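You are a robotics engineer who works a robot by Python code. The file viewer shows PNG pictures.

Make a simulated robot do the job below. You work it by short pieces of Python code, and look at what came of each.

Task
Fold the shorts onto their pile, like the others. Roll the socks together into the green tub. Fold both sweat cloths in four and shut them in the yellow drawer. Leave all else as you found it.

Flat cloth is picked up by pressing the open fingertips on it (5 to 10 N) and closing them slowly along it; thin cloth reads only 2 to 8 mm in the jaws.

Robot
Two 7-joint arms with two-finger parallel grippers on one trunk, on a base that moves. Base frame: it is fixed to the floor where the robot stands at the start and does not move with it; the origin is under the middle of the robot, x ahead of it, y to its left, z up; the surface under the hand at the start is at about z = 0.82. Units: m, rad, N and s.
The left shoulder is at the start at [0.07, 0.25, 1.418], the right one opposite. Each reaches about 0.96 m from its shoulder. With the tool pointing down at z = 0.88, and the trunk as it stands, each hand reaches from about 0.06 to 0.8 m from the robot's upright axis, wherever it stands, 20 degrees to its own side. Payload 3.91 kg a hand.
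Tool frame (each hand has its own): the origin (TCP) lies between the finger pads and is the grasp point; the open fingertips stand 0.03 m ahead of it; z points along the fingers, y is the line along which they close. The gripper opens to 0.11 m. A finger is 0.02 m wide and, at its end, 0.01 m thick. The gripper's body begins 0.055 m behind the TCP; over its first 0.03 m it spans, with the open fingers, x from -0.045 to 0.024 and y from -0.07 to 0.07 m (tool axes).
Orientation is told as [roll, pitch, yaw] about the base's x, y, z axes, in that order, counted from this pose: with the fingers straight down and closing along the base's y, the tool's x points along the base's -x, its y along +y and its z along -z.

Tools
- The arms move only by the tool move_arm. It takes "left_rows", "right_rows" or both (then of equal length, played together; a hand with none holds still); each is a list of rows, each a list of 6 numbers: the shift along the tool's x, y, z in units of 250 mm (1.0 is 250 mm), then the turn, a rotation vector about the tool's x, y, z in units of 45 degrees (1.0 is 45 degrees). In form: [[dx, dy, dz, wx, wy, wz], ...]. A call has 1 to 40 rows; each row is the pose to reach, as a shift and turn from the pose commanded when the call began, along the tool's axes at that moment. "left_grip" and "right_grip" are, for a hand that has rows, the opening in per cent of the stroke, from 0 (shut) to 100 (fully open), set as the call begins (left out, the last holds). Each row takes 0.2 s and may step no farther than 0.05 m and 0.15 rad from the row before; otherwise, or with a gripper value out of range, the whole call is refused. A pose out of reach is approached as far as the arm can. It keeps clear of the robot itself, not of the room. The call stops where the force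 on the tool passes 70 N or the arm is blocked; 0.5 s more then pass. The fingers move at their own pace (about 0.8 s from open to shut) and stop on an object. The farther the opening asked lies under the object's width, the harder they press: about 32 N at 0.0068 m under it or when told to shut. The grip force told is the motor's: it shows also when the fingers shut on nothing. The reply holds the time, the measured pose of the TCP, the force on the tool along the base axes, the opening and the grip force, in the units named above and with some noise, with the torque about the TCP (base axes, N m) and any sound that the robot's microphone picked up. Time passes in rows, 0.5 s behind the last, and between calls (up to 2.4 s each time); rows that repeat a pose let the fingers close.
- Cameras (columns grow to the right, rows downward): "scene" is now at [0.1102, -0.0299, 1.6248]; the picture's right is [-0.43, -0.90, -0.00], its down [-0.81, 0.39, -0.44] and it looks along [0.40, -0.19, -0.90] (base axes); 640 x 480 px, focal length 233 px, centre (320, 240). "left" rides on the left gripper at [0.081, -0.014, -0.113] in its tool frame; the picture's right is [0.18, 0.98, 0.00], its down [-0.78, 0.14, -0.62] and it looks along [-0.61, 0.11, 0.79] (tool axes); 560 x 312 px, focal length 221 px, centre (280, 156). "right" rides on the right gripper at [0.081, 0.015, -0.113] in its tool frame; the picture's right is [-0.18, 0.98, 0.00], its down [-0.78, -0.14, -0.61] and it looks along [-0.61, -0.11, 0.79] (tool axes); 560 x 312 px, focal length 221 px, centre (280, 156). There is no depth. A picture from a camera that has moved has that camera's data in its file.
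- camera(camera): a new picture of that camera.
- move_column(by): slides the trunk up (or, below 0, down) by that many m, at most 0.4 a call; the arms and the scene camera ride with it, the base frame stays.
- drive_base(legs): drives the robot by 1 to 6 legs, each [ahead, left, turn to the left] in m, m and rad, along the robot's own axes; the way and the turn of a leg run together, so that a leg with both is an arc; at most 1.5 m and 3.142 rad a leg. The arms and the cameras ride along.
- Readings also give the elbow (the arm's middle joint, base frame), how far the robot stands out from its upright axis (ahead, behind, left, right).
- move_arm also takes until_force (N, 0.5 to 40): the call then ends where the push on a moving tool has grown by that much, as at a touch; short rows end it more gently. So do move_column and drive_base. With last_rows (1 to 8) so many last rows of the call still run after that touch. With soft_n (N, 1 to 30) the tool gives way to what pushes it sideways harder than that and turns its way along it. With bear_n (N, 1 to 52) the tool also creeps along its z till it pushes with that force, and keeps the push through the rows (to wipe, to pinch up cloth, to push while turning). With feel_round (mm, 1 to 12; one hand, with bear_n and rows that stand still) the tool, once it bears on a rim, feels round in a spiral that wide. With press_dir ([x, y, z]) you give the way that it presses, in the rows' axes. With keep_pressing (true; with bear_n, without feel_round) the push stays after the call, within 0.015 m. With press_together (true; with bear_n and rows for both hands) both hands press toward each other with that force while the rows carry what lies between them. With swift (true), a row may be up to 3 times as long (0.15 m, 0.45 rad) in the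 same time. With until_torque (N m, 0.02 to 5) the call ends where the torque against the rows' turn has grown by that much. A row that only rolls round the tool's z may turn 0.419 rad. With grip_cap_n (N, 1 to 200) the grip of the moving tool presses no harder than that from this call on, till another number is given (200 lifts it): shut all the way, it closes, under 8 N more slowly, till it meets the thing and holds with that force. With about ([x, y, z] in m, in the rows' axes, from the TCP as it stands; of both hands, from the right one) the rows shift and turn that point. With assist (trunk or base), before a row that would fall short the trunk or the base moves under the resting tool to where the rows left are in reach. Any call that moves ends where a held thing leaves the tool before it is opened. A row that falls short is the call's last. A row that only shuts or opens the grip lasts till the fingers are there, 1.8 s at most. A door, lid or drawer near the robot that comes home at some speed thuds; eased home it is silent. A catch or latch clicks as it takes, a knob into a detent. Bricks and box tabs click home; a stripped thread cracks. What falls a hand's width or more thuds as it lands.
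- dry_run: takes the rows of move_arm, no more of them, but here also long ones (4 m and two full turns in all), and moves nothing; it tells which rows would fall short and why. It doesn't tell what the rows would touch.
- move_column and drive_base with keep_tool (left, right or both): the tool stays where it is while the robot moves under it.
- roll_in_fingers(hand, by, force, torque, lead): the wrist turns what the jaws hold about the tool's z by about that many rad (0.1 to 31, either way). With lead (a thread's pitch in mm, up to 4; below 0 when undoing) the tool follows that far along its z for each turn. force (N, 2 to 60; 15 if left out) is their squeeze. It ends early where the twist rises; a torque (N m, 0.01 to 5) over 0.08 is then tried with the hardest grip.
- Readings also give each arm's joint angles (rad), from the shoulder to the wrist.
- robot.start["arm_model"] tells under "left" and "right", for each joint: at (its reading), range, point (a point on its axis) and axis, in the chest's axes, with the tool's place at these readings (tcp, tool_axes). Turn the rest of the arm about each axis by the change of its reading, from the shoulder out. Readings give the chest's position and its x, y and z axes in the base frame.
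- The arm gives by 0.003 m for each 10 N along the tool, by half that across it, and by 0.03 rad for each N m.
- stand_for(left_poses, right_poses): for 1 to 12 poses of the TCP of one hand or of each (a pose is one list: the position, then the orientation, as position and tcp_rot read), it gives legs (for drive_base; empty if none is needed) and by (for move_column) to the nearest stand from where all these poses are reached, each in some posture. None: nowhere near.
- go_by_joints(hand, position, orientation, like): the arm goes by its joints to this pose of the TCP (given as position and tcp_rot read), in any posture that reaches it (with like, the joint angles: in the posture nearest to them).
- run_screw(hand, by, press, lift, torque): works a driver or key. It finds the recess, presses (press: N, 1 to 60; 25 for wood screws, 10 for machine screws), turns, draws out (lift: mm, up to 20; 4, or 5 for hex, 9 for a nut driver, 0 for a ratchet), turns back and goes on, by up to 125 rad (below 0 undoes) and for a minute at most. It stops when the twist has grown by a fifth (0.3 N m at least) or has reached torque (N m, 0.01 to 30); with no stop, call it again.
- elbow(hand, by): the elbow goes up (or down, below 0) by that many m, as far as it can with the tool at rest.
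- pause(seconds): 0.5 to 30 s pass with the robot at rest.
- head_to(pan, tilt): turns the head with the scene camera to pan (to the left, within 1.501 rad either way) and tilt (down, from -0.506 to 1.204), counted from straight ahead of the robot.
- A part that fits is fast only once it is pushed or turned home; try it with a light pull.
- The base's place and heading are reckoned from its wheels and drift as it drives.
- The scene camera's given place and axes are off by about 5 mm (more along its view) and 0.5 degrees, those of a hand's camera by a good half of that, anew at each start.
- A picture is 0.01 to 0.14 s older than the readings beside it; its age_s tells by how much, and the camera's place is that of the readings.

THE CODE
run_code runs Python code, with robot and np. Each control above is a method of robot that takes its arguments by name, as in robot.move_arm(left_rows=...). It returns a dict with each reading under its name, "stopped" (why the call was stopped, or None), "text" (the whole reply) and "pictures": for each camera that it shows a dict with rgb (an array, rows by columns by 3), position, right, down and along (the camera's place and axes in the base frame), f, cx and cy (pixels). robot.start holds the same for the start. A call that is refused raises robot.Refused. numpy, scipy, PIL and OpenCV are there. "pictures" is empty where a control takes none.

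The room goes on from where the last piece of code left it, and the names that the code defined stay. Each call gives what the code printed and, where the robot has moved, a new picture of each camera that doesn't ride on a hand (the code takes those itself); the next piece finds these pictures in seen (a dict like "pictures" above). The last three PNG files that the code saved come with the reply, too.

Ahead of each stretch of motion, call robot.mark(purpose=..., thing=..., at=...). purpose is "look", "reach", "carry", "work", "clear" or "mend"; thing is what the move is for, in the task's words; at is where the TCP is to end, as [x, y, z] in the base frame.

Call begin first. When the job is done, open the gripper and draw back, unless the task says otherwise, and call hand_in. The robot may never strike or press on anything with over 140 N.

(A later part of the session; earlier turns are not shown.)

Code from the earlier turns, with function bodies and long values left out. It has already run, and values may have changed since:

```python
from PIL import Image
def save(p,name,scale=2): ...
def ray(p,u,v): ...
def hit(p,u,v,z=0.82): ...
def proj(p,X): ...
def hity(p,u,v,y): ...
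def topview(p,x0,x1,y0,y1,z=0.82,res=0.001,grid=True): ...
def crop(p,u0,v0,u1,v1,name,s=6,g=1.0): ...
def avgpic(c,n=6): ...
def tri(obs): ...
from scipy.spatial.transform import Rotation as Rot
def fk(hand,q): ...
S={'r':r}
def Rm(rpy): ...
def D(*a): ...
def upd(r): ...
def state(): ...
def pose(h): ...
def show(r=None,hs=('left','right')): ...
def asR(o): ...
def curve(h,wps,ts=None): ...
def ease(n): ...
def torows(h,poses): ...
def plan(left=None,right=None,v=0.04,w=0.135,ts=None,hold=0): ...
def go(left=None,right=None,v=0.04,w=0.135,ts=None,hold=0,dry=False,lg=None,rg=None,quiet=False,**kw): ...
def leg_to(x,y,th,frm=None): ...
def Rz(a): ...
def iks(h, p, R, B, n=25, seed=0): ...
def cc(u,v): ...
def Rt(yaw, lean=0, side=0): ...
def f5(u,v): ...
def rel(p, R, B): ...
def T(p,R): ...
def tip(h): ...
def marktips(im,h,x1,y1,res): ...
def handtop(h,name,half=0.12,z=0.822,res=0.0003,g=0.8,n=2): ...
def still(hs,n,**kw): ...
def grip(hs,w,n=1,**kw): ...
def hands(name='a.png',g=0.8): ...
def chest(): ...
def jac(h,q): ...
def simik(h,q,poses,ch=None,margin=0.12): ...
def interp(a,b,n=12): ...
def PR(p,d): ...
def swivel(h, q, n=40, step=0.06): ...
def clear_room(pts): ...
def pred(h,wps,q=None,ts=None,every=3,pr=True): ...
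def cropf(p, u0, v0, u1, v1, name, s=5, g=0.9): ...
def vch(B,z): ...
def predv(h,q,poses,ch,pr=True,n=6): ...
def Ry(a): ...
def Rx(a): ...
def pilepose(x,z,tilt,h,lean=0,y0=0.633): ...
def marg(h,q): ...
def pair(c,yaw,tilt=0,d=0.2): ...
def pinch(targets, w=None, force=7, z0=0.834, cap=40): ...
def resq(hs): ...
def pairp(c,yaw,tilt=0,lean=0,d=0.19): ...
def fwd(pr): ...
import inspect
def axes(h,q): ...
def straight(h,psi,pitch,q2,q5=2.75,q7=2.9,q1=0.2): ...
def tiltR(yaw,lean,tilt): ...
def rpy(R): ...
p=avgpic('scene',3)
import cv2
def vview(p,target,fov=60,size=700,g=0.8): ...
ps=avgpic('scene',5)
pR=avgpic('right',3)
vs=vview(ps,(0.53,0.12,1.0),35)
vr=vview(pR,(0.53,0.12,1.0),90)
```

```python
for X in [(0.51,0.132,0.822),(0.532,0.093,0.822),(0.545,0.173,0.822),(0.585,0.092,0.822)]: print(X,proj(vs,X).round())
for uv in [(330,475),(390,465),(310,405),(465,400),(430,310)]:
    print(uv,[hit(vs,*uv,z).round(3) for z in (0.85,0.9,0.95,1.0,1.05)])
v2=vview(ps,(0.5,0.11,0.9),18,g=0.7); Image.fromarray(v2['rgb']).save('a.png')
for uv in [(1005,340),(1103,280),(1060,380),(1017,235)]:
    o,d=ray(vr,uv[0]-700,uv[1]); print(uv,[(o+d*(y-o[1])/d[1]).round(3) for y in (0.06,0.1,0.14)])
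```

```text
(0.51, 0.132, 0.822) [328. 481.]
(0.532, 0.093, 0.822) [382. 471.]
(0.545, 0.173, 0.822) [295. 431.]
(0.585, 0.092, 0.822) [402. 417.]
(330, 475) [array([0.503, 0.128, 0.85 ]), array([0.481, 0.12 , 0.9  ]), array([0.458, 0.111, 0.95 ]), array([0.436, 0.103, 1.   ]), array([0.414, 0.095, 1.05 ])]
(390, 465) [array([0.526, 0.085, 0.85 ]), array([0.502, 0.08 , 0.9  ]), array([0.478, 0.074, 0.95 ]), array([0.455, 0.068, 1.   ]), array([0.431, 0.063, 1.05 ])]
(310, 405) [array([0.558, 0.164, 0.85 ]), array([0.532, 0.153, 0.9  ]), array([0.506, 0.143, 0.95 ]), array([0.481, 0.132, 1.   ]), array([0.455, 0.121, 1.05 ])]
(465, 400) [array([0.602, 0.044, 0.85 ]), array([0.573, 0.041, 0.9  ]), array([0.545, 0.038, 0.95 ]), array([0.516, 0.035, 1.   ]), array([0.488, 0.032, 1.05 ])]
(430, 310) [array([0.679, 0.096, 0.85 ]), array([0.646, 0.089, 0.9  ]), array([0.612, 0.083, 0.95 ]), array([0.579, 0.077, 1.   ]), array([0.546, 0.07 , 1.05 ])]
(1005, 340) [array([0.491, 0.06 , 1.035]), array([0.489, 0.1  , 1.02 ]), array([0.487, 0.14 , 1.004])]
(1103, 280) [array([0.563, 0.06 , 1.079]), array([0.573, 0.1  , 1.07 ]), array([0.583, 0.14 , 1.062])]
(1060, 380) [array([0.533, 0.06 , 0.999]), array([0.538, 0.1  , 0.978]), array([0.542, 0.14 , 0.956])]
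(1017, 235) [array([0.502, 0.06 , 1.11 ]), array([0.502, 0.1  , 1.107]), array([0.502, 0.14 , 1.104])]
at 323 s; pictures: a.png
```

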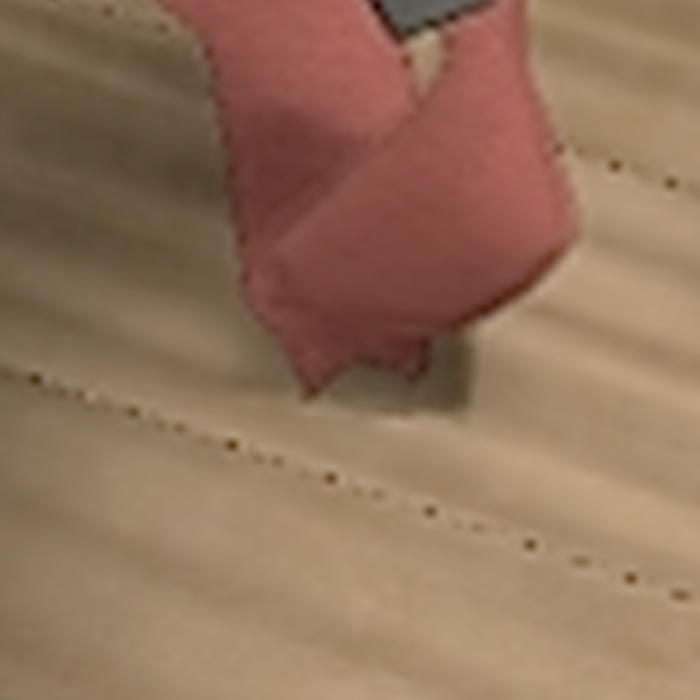

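```python
robot.mark(purpose='carry',thing='near sock',at=[0.70,0.24,1.02])
go(left=[T((0.53,0.075,1.115),tiltR(22,32,-10)),T((0.63,0.135,1.06),tiltR(20,30,-5)),T((0.70,0.215,1.0),tiltR(10,25,0))],v=0.025)
ps=avgpic('scene',5); pL=avgpic('left',3); pR=avgpic('right',3)
vs=vview(ps,(0.62,0.2,0.86),30); vr=vview(pR,(0.62,0.2,0.9),70)
Image.fromarray(np.hstack([vs['rgb'],vr['rgb']])).save('a.png'); hands('h.png')
```

```text
t 328.0 stopped None base [0.0169, -0.0227, 0.055] chest z 1.4332 out [0.702, 0.29, 0.542, 0.52]
  left [0.6887, 0.2096, 1.0263] [ -0.3 -25.2  10.3] F [0.4, 0.3, -0.1] w 0.0037 gf 32.0 elb [0.3676, 0.4675, 1.287] q [1.117, 0.623, -1.518, 1.552, 0.782, -1.164, 1.215]
  ["left joints allow a turn about the tool's z of: [4.712, -2.793]", 'stops so far: 5']
at 328 s; pictures: scene, a.png, h.png
```

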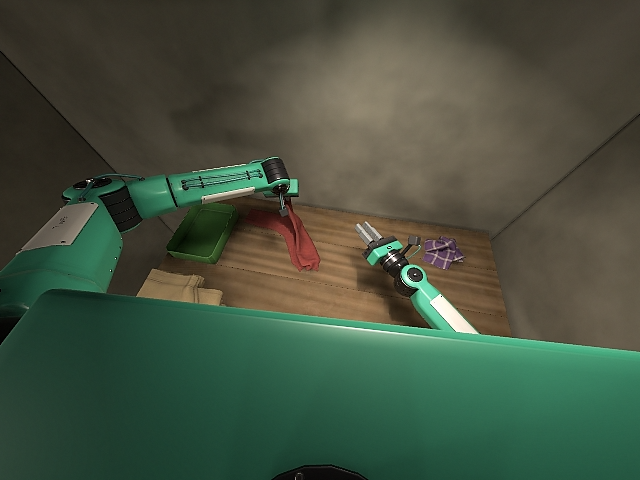

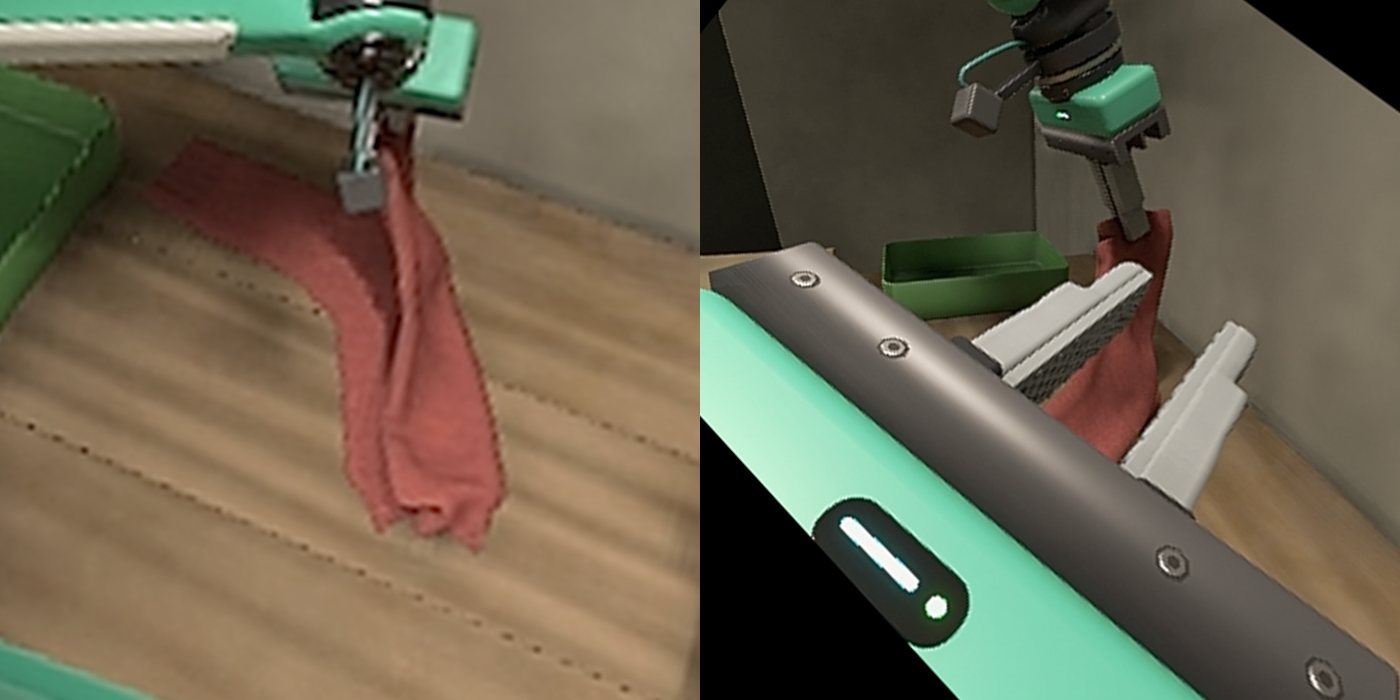

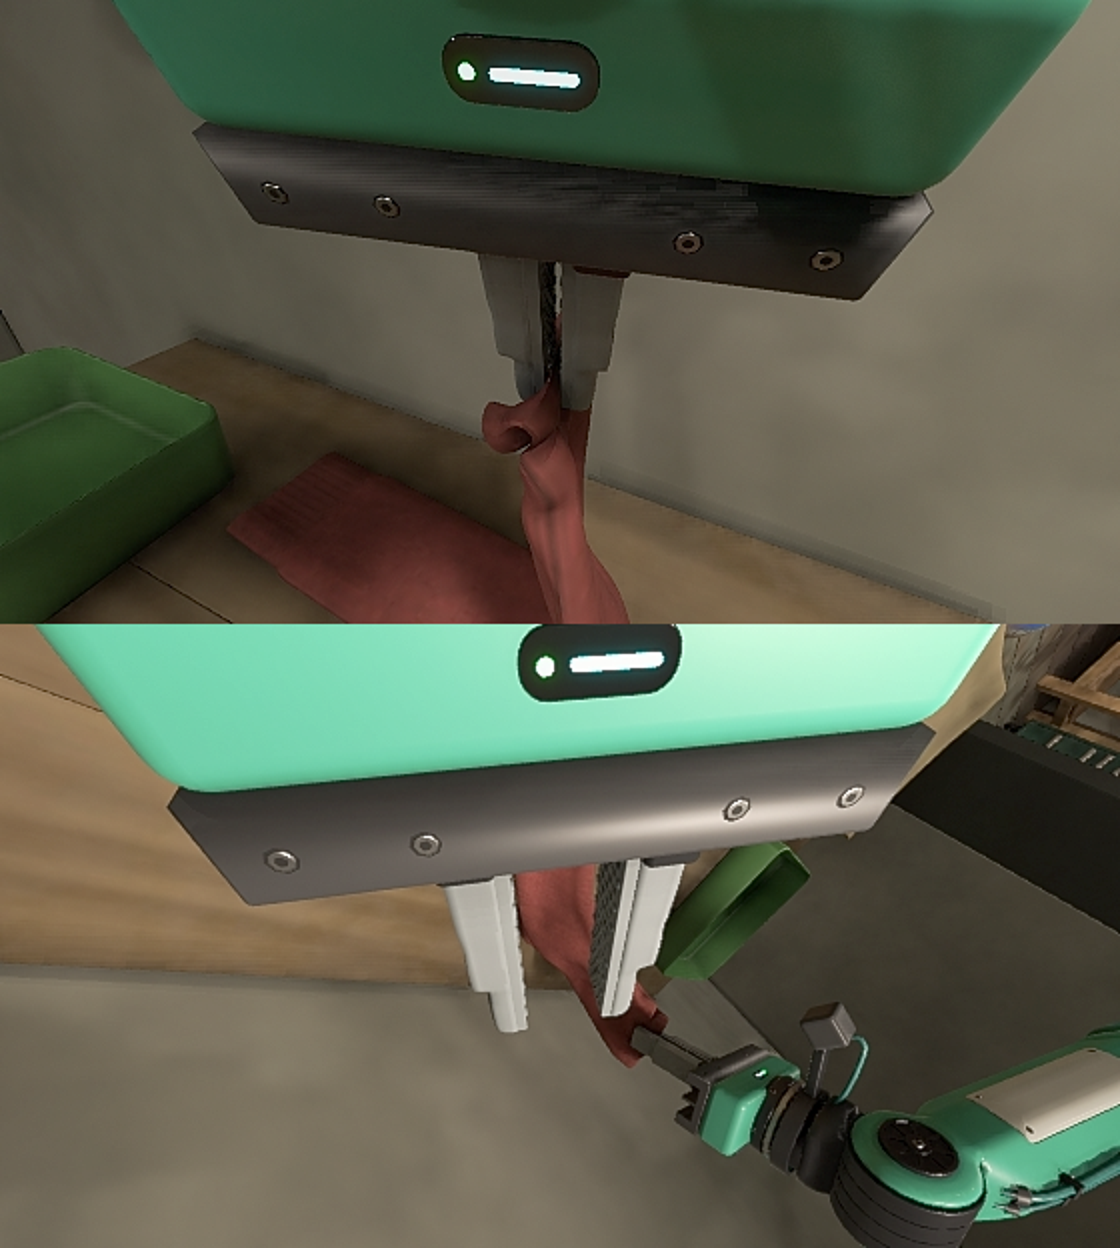

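```python
robot.mark(purpose='carry',thing='near sock',at=[0.72,0.37,0.87])
go(left=[T((0.73,0.29,0.935),tiltR(2,20,0)),T((0.73,0.365,0.85),tiltR(-6,16,0))],v=0.025)
ps=avgpic('scene',5)
Image.fromarray(topview(ps,0.45,0.85,0.0,0.5,z=0.822,res=0.0006)).save('top.png')
handtop('left','a.png',half=0.12); hands('h.png')
```

```text
t 330.7 stopped None base [0.0169, -0.0227, 0.055] chest z 1.4356 out [0.75, 0.29, 0.522, 0.518]
  left [0.7217, 0.3679, 0.8788] [  0.3 -15.9  -6.5] F [-0.1, -1.0, -0.4] w 0.0037 gf 31.5 elb [0.3562, 0.4556, 1.2473] q [0.991, 0.583, -1.517, 0.908, 1.251, -0.796, 0.257]
  ["left joints allow a turn about the tool's z of: [3.142, -2.793]", 'stops so far: 5']
at 332 s; pictures: scene, top.png, a.png, h.png
```

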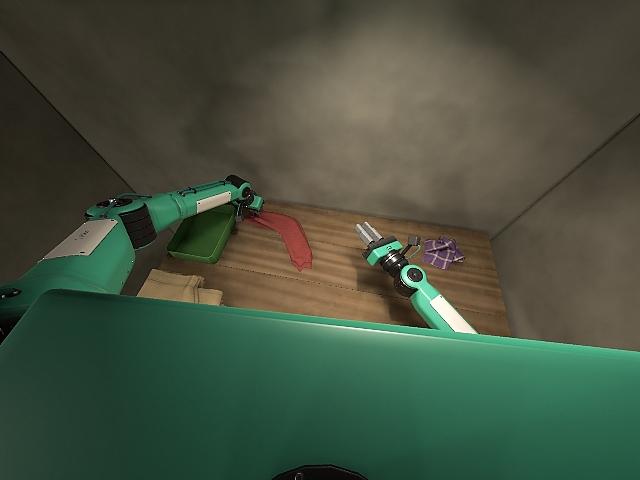

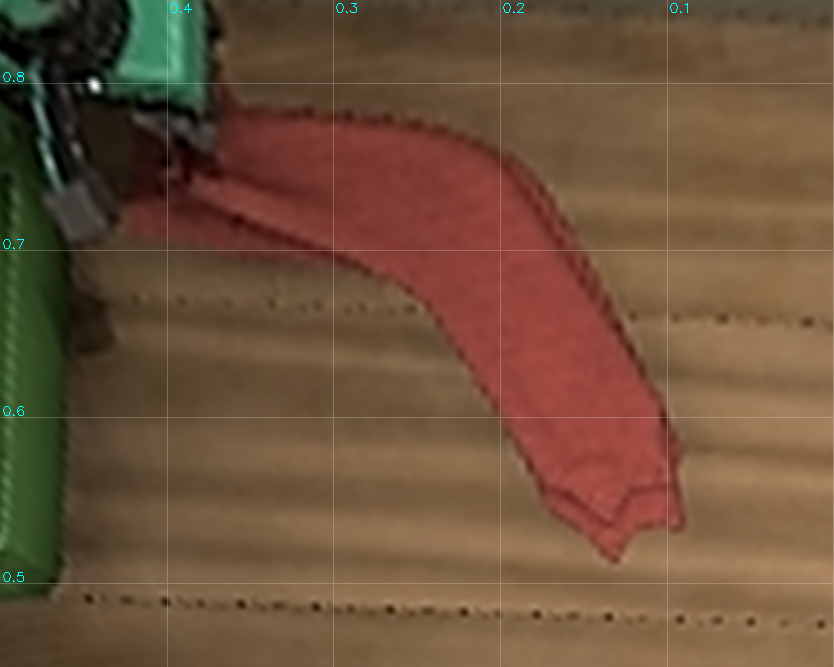

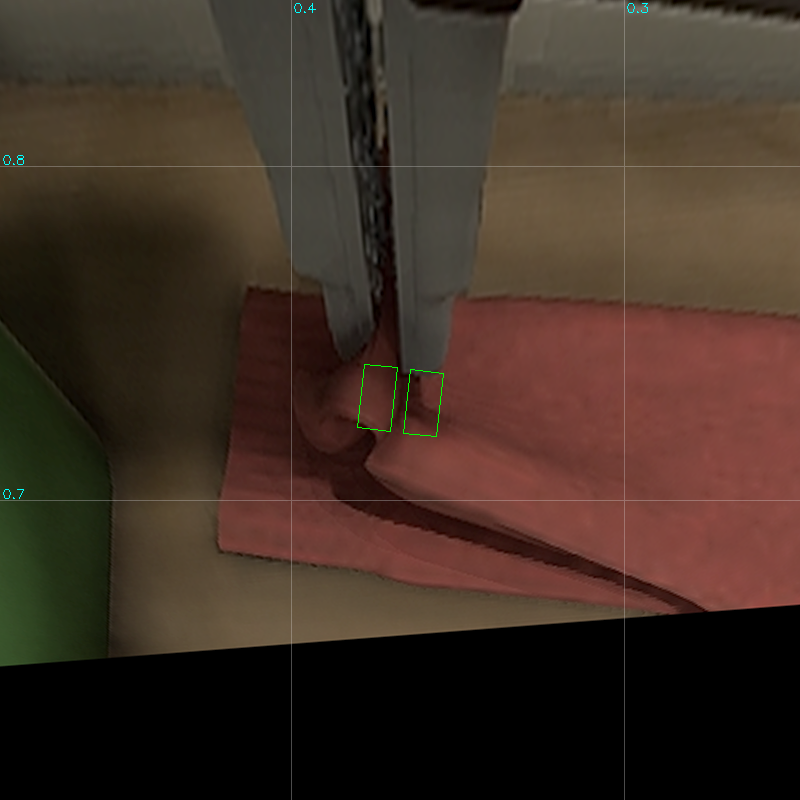

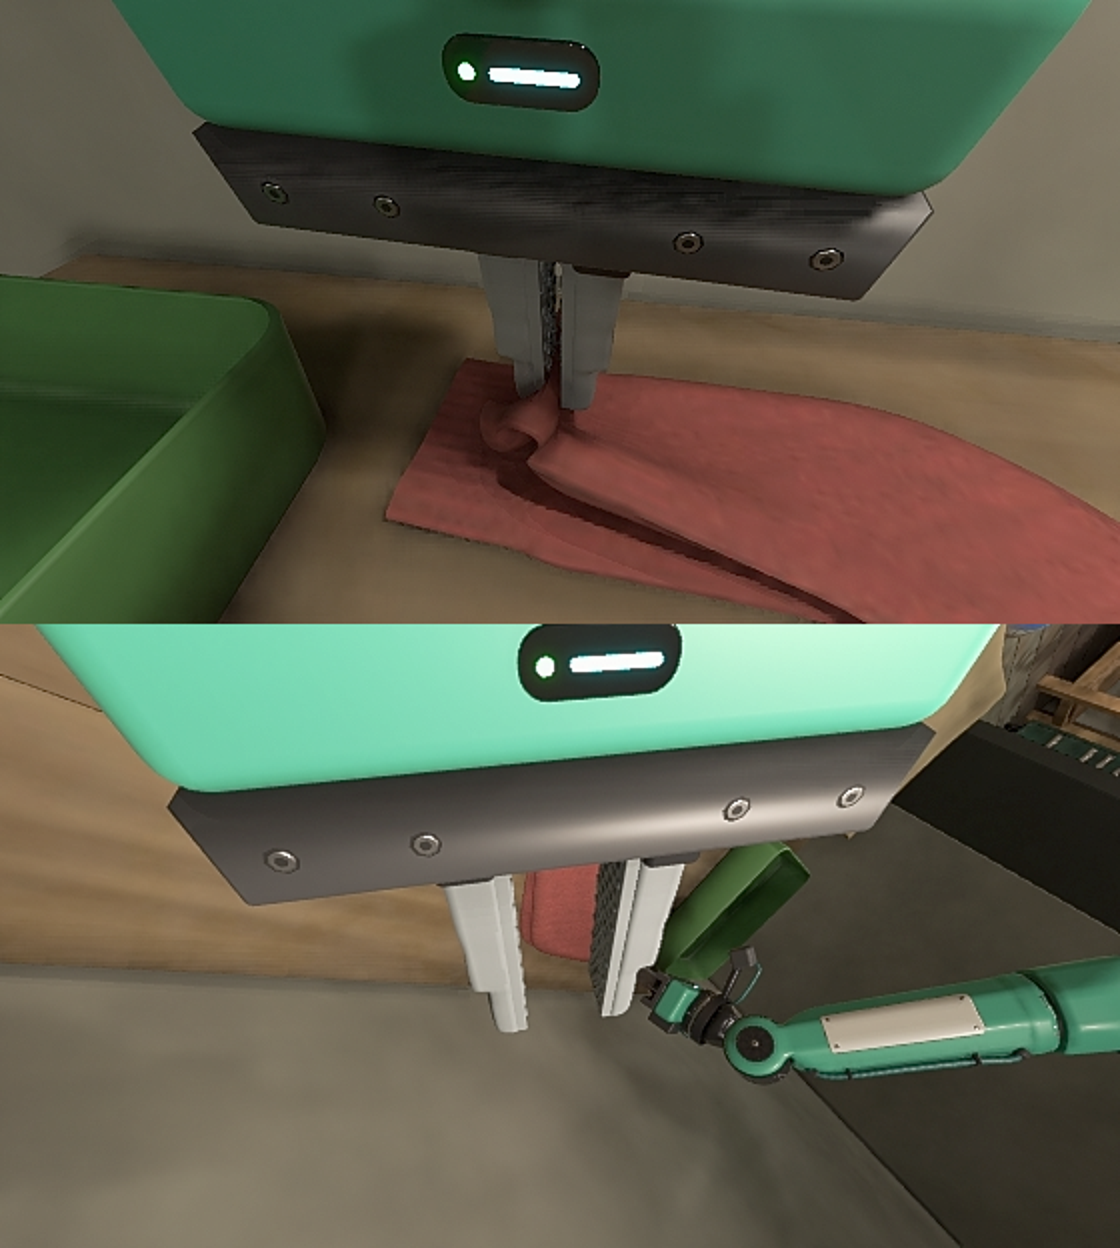

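```python
robot.mark(purpose='reach',thing='both socks',at=[0.718,0.369,0.855])
go(left=[T((0.724,0.369,0.8275),Rt(-6,15))],v=0.015)
r=grip(('left',),0.072,n=1); show(r,('left',))
handtop('left','a.png',half=0.12); hands('h.png')
```

```text
t 333.0 stopped None base [0.0169, -0.0227, 0.055] chest z 1.4356 out [0.744, 0.29, 0.513, 0.518]
  left [0.7145, 0.3694, 0.8578] [ -0.2 -15.   -6.1] F [1.0, -0.1, 1.9] w 0.0037 gf 31.9 elb [0.3533, 0.4434, 1.2353] q [0.96, 0.557, -1.504, 0.85, 1.269, -0.778, 0.22]
  ["left joints allow a turn about the tool's z of: [3.142, -2.793]", 'stops so far: 5']
t 333.8 stopped None base [0.0169, -0.0227, 0.055] chest z 1.4355 out [0.744, 0.29, 0.512, 0.517]
  left [0.7147, 0.3694, 0.8543] [ -0.3 -14.8  -5.6] F [-0.6, 0.5, 0.9] w 0.072 gf 0.1 elb [0.3543, 0.4443, 1.2348] q [0.958, 0.553, -1.501, 0.841, 1.272, -0.78, 0.22]
  ["left joints allow a turn about the tool's z of: [3.142, -2.793]", 'stops so far: 5']
at 334 s; pictures: scene, a.png, h.png
```

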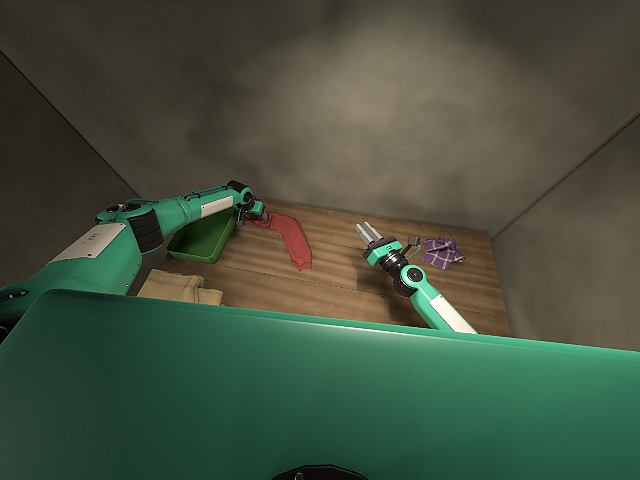

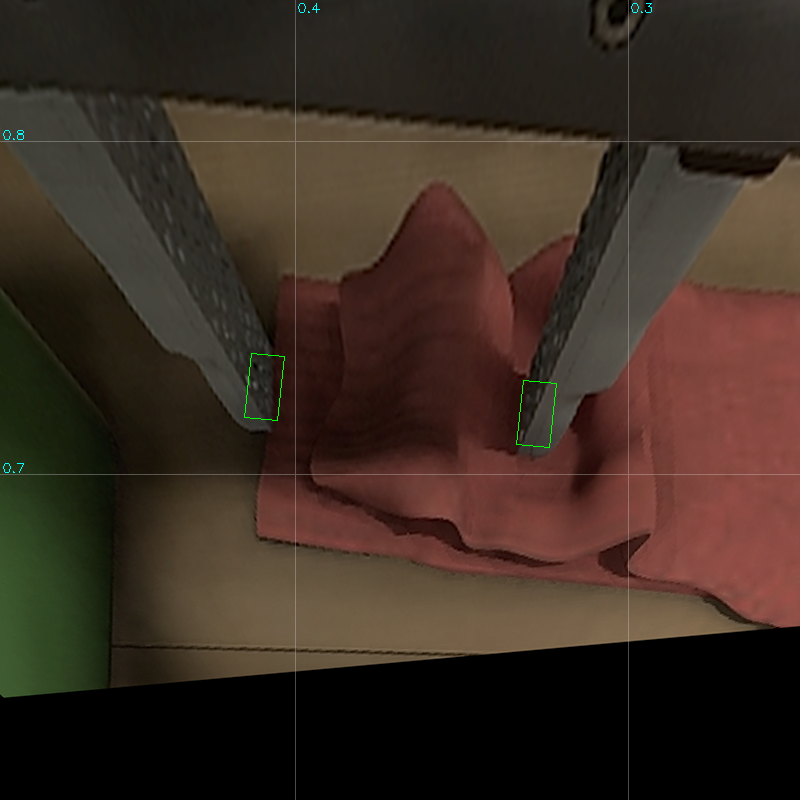

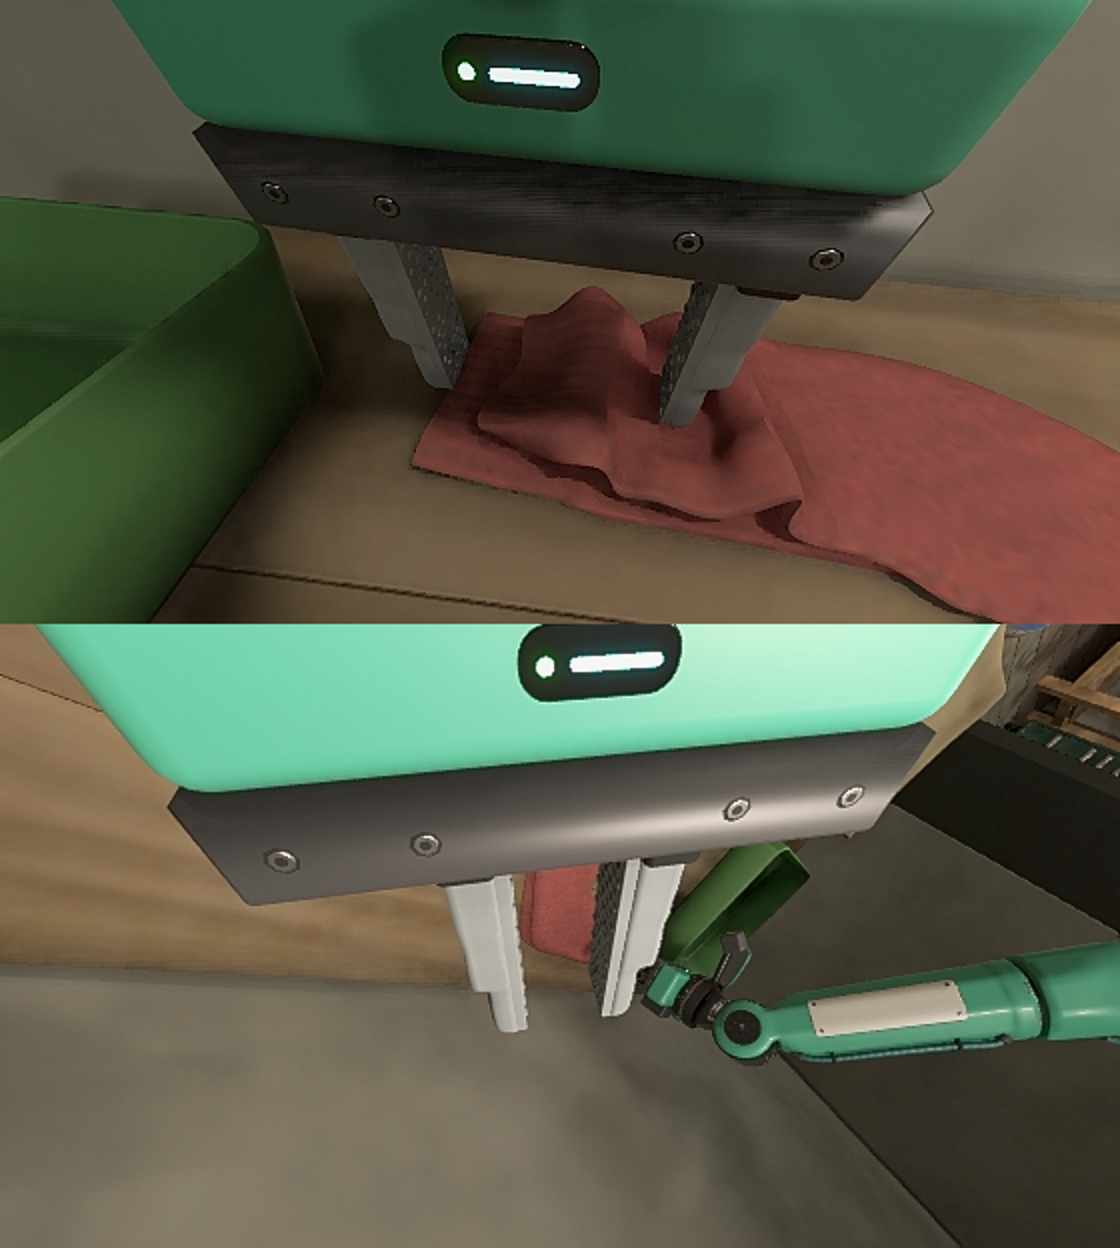

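```python
R_=Rt(-6,15)
go(left=[T((0.722,0.366,0.834),R_),T((0.721,0.357,0.832),R_)],v=0.01,quiet=True)
r=still(('left',),5,bear_n=8); print(tip('left'),r['left_wrist_force'])
r=grip(('left',),0,n=6,bear_n=8,grip_cap_n=40); show(r,('left',))
resq(('left',))
hands('h.png')
```

```text
[0.7255 0.355  0.8265] [-1.1, -0.6, 6.3]
t 342.5 stopped None base [0.0169, -0.0227, 0.055] chest z 1.4353 out [0.747, 0.29, 0.503, 0.518]
  left [0.7177, 0.3563, 0.8545] [ -0.1 -15.1  -6.2] F [0.1, -1.4, 8.1] w 0.0078 gf 16.3 elb [0.3589, 0.4318, 1.2315] q [0.955, 0.529, -1.492, 0.831, 1.251, -0.782, 0.225]
  ["left joints allow a turn about the tool's z of: [3.142, -2.793]", 'stops so far: 5']
t 344.2 stopped None base [0.0169, -0.0227, 0.055] chest z 1.4348 out [0.748, 0.29, 0.505, 0.518]
  left [0.7179, 0.3574, 0.8553] [ -0.1 -15.   -6.2] F [-0.5, -0.2, 0.4] w 0.0071 gf 24.7 elb [0.3557, 0.4372, 1.2335] q [0.955, 0.532, -1.491, 0.836, 1.253, -0.785, 0.225]
  ["left joints allow a turn about the tool's z of: [3.142, -2.793]", 'stops so far: 5']
at 344 s; pictures: scene, h.png
```

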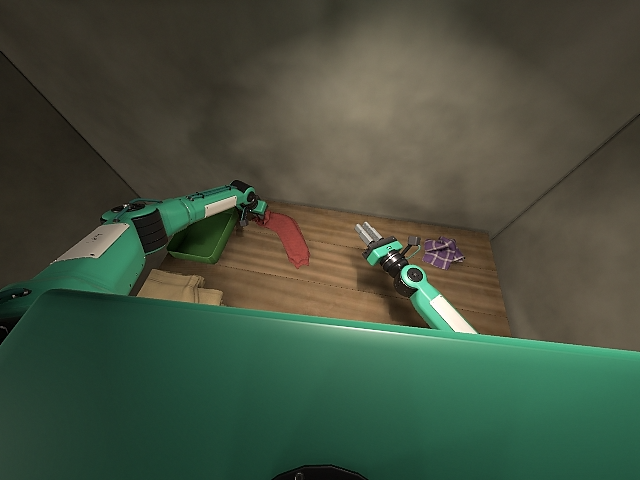

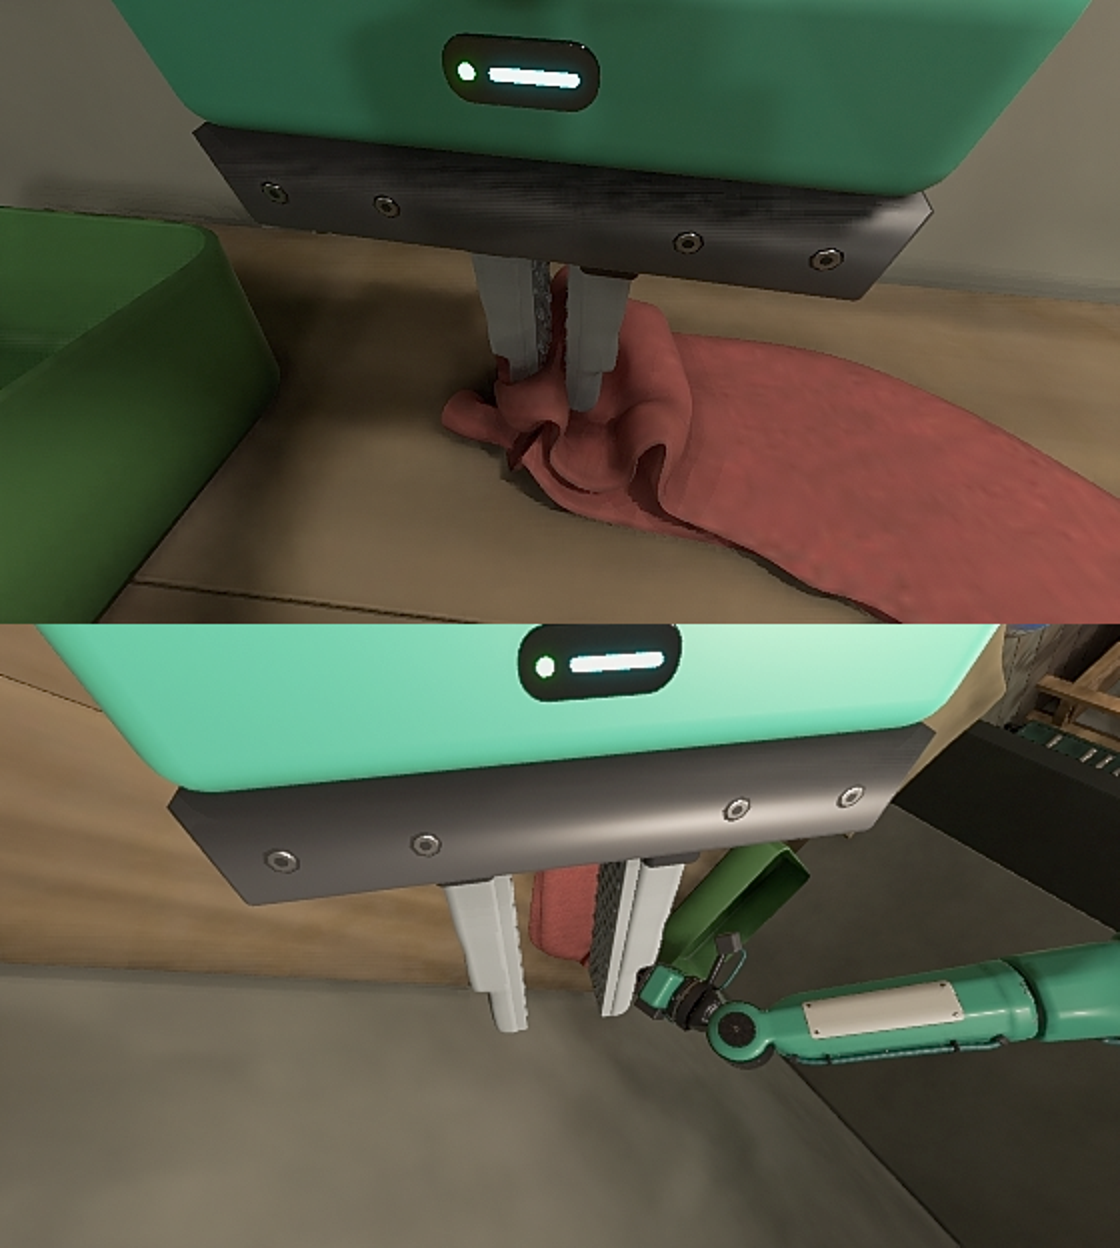

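```python
W=[T((0.70,0.29,0.96),tiltR(0,15,-5)),T((0.63,0.19,1.12),tiltR(15,15,-20)),T((0.60,0.12,1.27),tiltR(40,12,-40)),T((0.62,0.04,1.37),tiltR(65,10,-55))]
o=pred('left',W,every=3); go(left=W,dry=True)
```

```text
left [0.716 0.349 0.873] q [ 0.97  0.56 -1.5   0.92  1.23 -0.81  0.3 ] elb [0.36 0.45 1.24] gap 0.936 err 0.000 0.000
   left [0.695 0.299 0.977] q [ 1.07  0.7  -1.49  1.31  1.16 -0.99  0.64] elb [0.35 0.49 1.28] gap 0.894 err 0.000 0.000
   left [0.655 0.242 1.072] q [ 1.13  0.8  -1.42  1.65  1.15 -1.09  0.99] elb [0.33 0.52 1.31] gap 0.856 err 0.000 0.000
   left [0.614 0.189 1.165] q [ 1.17  0.84 -1.33  1.92  1.14 -1.16  1.38] elb [0.32 0.54 1.33] gap 0.820 err 0.000 0.000
   left [0.586 0.147 1.263] q [ 1.21  0.84 -1.21  2.12  1.05 -1.22  1.86] elb [0.33 0.54 1.34] gap 0.791 err 0.000 0.000
   left [0.585 0.094 1.341] q [ 1.28  0.68 -1.15  2.2   0.83 -1.41  2.33] elb [0.38 0.49 1.35] gap 0.728 err 0.000 0.000
   left [0.596 0.046 1.387] q [ 1.35  0.48 -1.16  2.16  0.64 -1.61  2.6 ] elb [0.43 0.43 1.36] gap 0.660 err 0.000 0.000
19 rows: every row is in reach
at 344 s; pictures: scene
```

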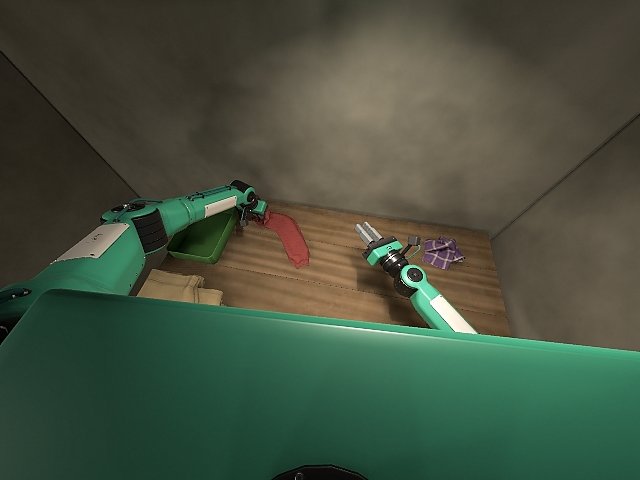

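```python
robot.mark(purpose='carry',thing='both socks',at=[0.596,0.046,1.387])
go(left=W,v=0.035)
robot.pause(seconds=0.6)
def two(target,name='a.png',f1=40,f2=90):
    global ps,pR,vs,vr
    ps=avgpic('scene',4); pR=avgpic('right',2)
    vs=vview(ps,target,f1); vr=vview(pR,target,f2)
    Image.fromarray(np.hstack([vs['rgb'],vr['rgb']])).save(name)
two((0.6,0.03,1.17),f1=45,f2=110); hands('h.png')
```

```text
t 349.8 stopped None base [0.0169, -0.0227, 0.055] chest z 1.4329 out [0.61, 0.29, 0.496, 0.52]
  left [0.5954, 0.0418, 1.3813] [-55.4  -6.1  73. ] F [-0.3, 0.5, 0.3] w 0.0066 gf 24.3 elb [0.4256, 0.423, 1.357] q [1.333, 0.48, -1.154, 2.166, 0.618, -1.613, 2.594]
  ["left joints allow a turn about the tool's z of: [6.283, -1.396]", 'stops so far: 5']
at 354 s; pictures: scene, a.png, h.png
```

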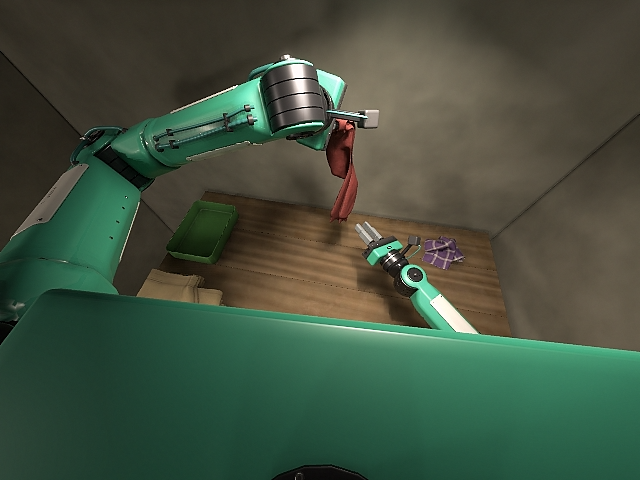

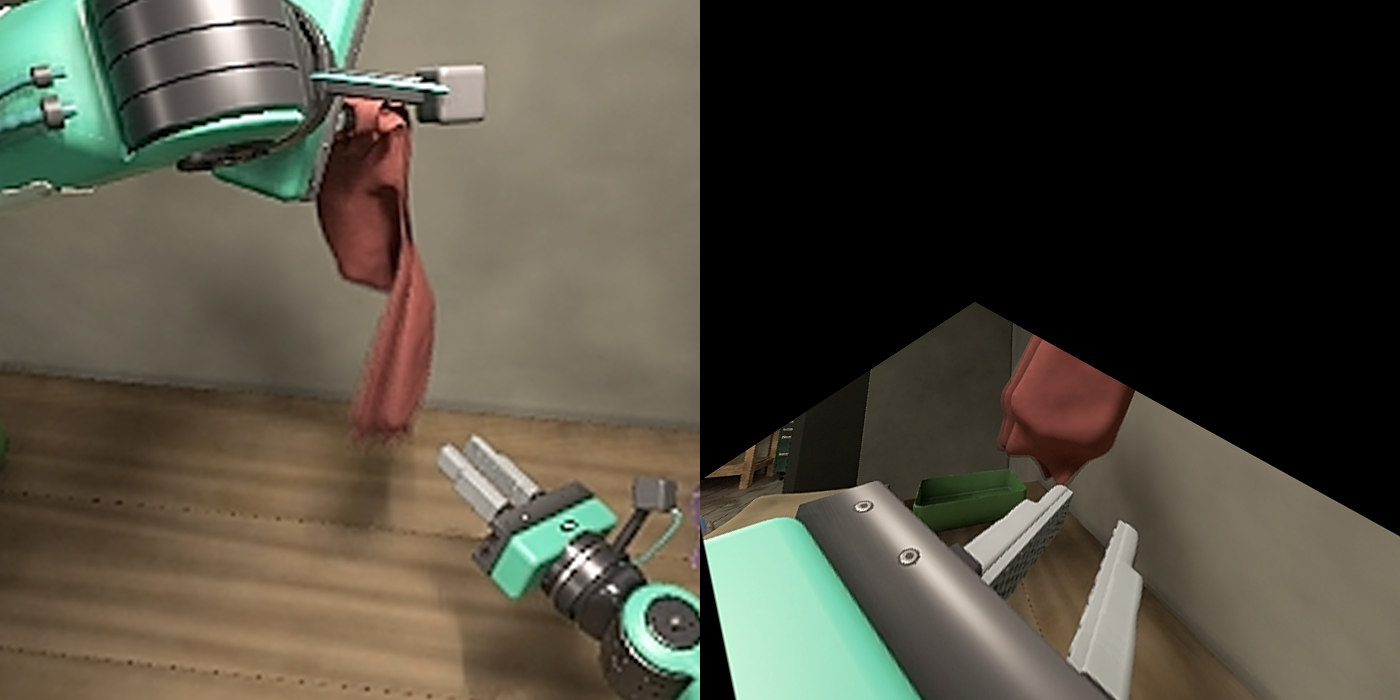

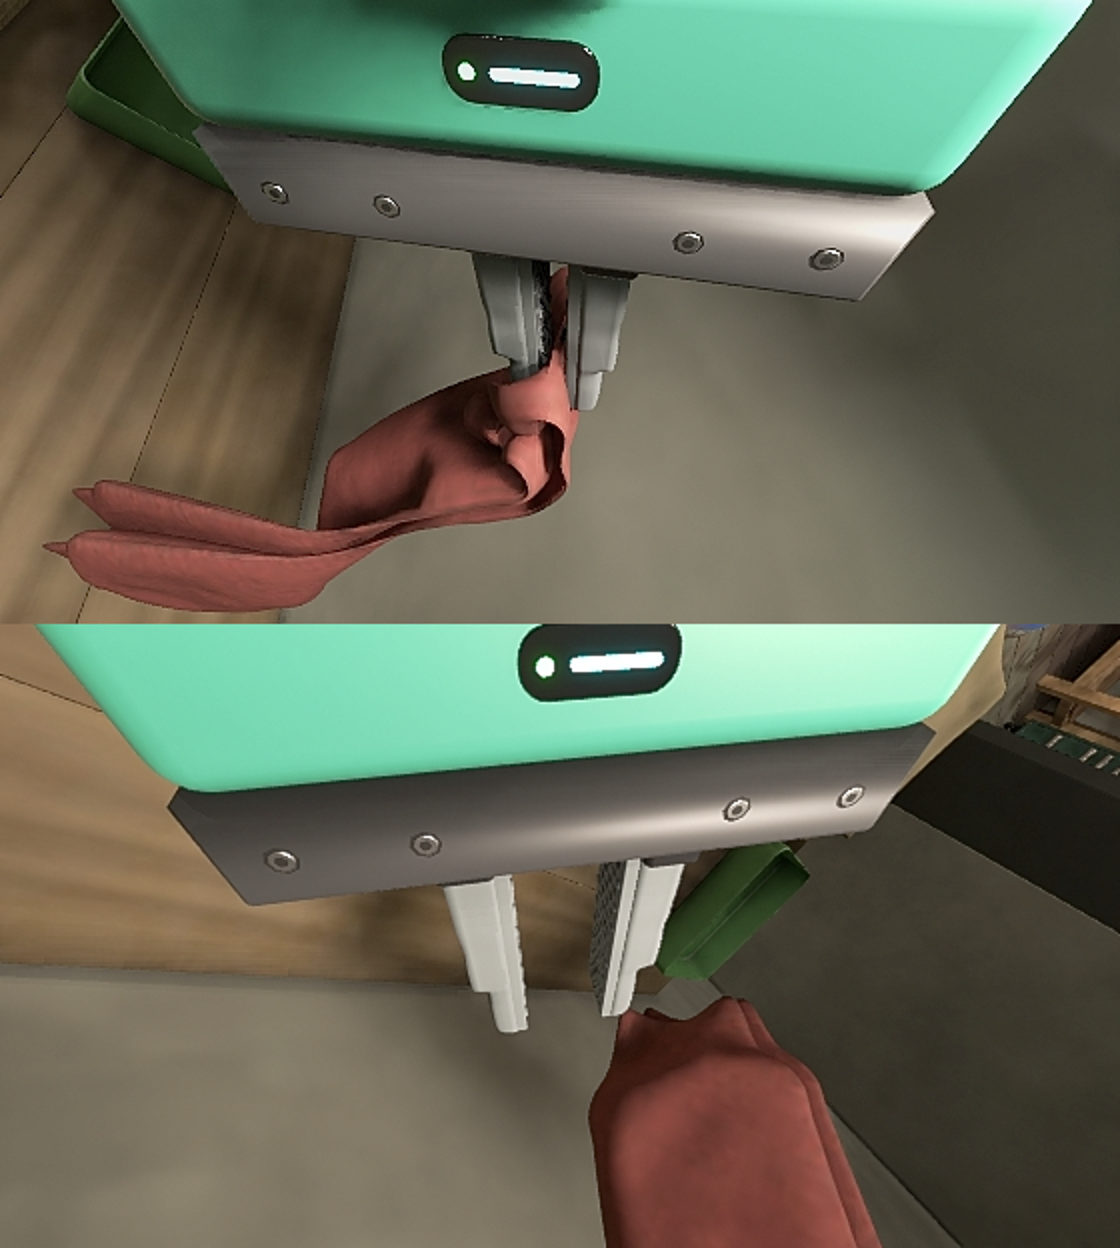

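```python
ps=avgpic('scene',4); pR=avgpic('right',2); pL=avgpic('left',2)
tg=(0.61,0.02,1.13)
vs=vview(ps,tg,22,size=600); vr=vview(pR,tg,65,size=600); vl=vview(pL,tg,40,size=600)
def gridim(im,s=50):
    im=im.copy()
    for k in range(0,im.shape[0],s):
        cv2.line(im,(0,k),(6,k),(0,255,255),1); cv2.putText(im,str(k),(8,k+4),0,0.35,(0,255,255),1)
        cv2.line(im,(k,0),(k,6),(0,255,255),1); cv2.putText(im,str(k),(k-8,16),0,0.35,(0,255,255),1)
    return im
Image.fromarray(np.hstack([gridim(v['rgb']) for v in (vs,vr,vl)])).save('a.png')
print([v['position'] for v in (vs,vr,vl)])
```

```text
[array([ 0.1469, -0.0051,  1.6482]), array([ 0.5018, -0.1874,  1.1308]), array([ 0.4884, -0.0177,  1.4477])]
at 354 s; pictures: a.png
```

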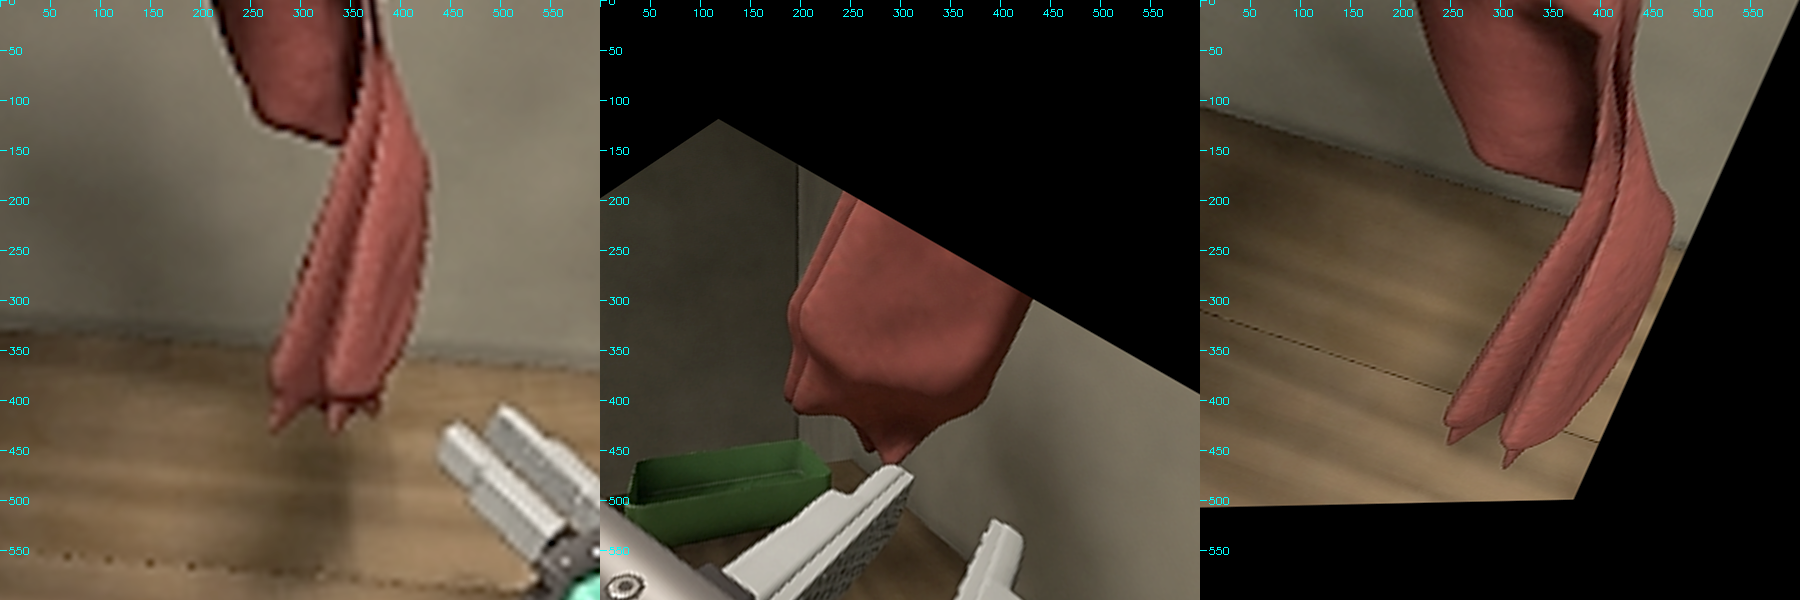

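```python
for name,o in dict(tipNear=[(vs,335,430),(vr,195,410),(vl,307,468)],tipFar=[(vs,377,415),(vr,297,465)],shNear=[(vs,330,375),(vr,202,305),(vl,305,432)],shFar=[(vs,405,350),(vr,388,398)],tip2=[(vs,274,433),(vr,187,402),(vl,250,443)],heel=[(vs,258,118),(vl,280,157)],fold=[(vs,428,170),(vl,472,210)],inner=[(vs,378,80),(vl,420,130)]).items():
    print(name,tri(o))
print(tip('left'),tip('right'),pose('right')[1].round(2))
```

```text
tipNear (array([0.5555, 0.0001, 1.0909]), [array([ 2.9, 21.5]), array([  8.5, -13.3]), array([ -0.5, -10.1])])
tipFar (array([ 0.5925, -0.0168,  1.0648]), [array([-1.5,  7.4]), array([ 6.7, -5.9])])
shNear (array([0.5589, 0.0035, 1.1312]), [array([ 2. , 13.5]), array([ 7.4, -7.7]), array([-3.4, -5.4])])
shFar (array([ 0.6221, -0.0305,  1.0878]), [array([ 2.6, -5.5]), array([-5.6,  4.2])])
tip2 (array([0.5582, 0.0276, 1.087 ]), [array([ 2.9, 16. ]), array([ 5.6, -8.4]), array([-1.1, -7.7])])
heel (array([0.6171, 0.0329, 1.2293]), [array([11.1,  4.6]), array([-13.3,  -8.7])])
fold (array([ 0.6413, -0.0348,  1.1836]), [array([ 1.1, -0. ]), array([-1.3, -0.3])])
inner (array([ 0.6261, -0.0108,  1.246 ]), [array([0.8, 0.1]), array([-1.1, -0.4])])
[0.6195 0.0363 1.3644] [ 0.5814 -0.0632  1.058 ] [[ 0.23  0.62  0.75]
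 [-0.26 -0.71  0.66]
 [ 0.94 -0.34 -0.  ]]
at 354 s; pictures: none, as the robot has not moved
```

```python
for yaw in (85,95,105):
  for tilt in (-40,-60,-80):
    for pos in ((0.62,0.04,1.33),(0.66,0.06,1.30)):
        o=pred('left',[T(pos,tiltR(yaw,5,tilt))],pr=False)[-1]
        print(yaw,tilt,pos,o[0].round(2),'err %.3f %.3f'%(o[2],o[3]))
def mand(psi,pitch,roll):
    # tool z along psi/pitch, camera up at roll 0, roll>0 clockwise seen from behind
    z=np.array([np.cos(np.radians(psi))*np.cos(np.radians(pitch)),np.sin(np.radians(psi))*np.cos(np.radians(pitch)),np.sin(np.radians(pitch))])
    x=np.array([0,0,1.])-z[2]*z; x/=np.linalg.norm(x); y=np.cross(z,x)
    return np.stack([x,y,z],1)@Rz(np.radians(roll))
print(Rot.from_matrix(mand(41.3,0,20).T@pose('right')[1]).as_rotvec())
b=S['r']['robot x, y, heading']; B=(b[0],b[1],b[2],1.433)
for psi,pit in ((20,-15),(10,-20)):
    for q,pt in iks('right',(0.58,0.0,1.07),mand(psi,pit,10),B,n=30):
        if pt[3][2]<1.25 and q[4]>0: print(psi,q.round(2),pt[3].round(2))
```

```text
85 -40 (0.62, 0.04, 1.33) [ 1.34  0.34 -1.14  2.    0.76 -1.89  2.78] err 0.000 0.000
85 -40 (0.66, 0.06, 1.3) [ 1.3   0.39 -1.16  1.92  0.71 -1.76  2.7 ] err 0.000 0.000
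85 -60 (0.62, 0.04, 1.33) [ 1.27  0.39 -1.25  2.15  0.35 -1.8   2.85] err 0.000 0.000
85 -60 (0.66, 0.06, 1.3) [ 1.22  0.45 -1.26  2.07  0.31 -1.65  2.81] err 0.000 0.000
85 -80 (0.62, 0.04, 1.33) [ 1.14  0.42 -1.35  2.2  -0.16 -1.69  2.88] err 0.000 0.000
85 -80 (0.66, 0.06, 1.3) [ 1.07  0.47 -1.32  2.11 -0.19 -1.53  2.88] err 0.000 0.000
95 -40 (0.62, 0.04, 1.33) [ 1.39  0.3  -1.2   1.95  0.76 -1.97  2.96] err 0.000 0.000
95 -40 (0.66, 0.06, 1.3) [ 1.3   0.33 -1.17  1.87  0.66 -1.89  2.84] err 0.000 0.000
95 -60 (0.62, 0.04, 1.33) [ 1.25  0.29 -1.24  2.09  0.27 -1.98  2.91] err 0.000 0.000
95 -60 (0.66, 0.06, 1.3) [ 1.21  0.35 -1.25  2.01  0.23 -1.83  2.88] err 0.000 0.000
95 -80 (0.62, 0.04, 1.33) [ 1.13  0.31 -1.35  2.13 -0.23 -1.89  2.88] err 0.000 0.000
95 -80 (0.66, 0.06, 1.3) [ 1.06  0.37 -1.31  2.05 -0.27 -1.72  2.88] err 0.000 0.000
105 -40 (0.62, 0.04, 1.33) [ 1.36  0.22 -1.17  1.89  0.7  -2.01  3.  ] err 0.020 0.117
105 -40 (0.66, 0.06, 1.3) [ 1.3   0.26 -1.17  1.81  0.62 -2.    2.96] err 0.000 0.000
105 -60 (0.62, 0.04, 1.33) [ 1.21  0.19 -1.21  2.01  0.16 -2.01  2.92] err 0.025 0.133
105 -60 (0.66, 0.06, 1.3) [ 1.16  0.25 -1.2   1.93  0.12 -1.99  2.89] err 0.000 0.000
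105 -80 (0.62, 0.04, 1.33) [ 0.94  0.15 -1.17  2.04 -0.51 -1.97  2.67] err 0.000 0.000
105 -80 (0.66, 0.06, 1.3) [ 1.05  0.27 -1.3   1.96 -0.34 -1.89  2.88] err 0.000 0.000
[-0.0057 -0.0019  0.0027]
20 [ 0.16  0.25 -0.8   1.88  2.58  0.75  1.05] [ 0.18 -0.35  1.05]
20 [ 0.08  0.16 -0.68  1.88  2.63  0.68  0.87] [ 0.15 -0.31  1.04]
20 [-0.06 -0.06 -0.47  1.88  2.8   0.56  0.44] [ 0.09 -0.24  1.03]
20 [-0.02  0.02 -0.53  1.88  2.73  0.6   0.6 ] [ 0.11 -0.26  1.03]
20 [ 0.25  0.32 -0.91  1.88  2.56  0.81  1.19] [ 0.21 -0.37  1.06]
20 [-0.17 -0.38 -0.21  1.88  0.04 -0.51  2.86] [ 0.05 -0.12  1.07]
10 [-0.16 -0.38 -0.3   1.88  2.66  0.59  0.25] [ 0.05 -0.12  1.07]
10 [-0.16 -0.38 -0.3   1.88  2.66  0.59  0.24] [ 0.05 -0.12  1.07]
10 [-0.04 -0.1  -0.52  1.88  2.52  0.76  0.68] [ 0.1  -0.22  1.04]
10 [ 0.06  0.05 -0.66  1.88  2.5   0.88  0.9 ] [ 0.14 -0.27  1.04]
at 354 s; pictures: none, as the robot has not moved
```

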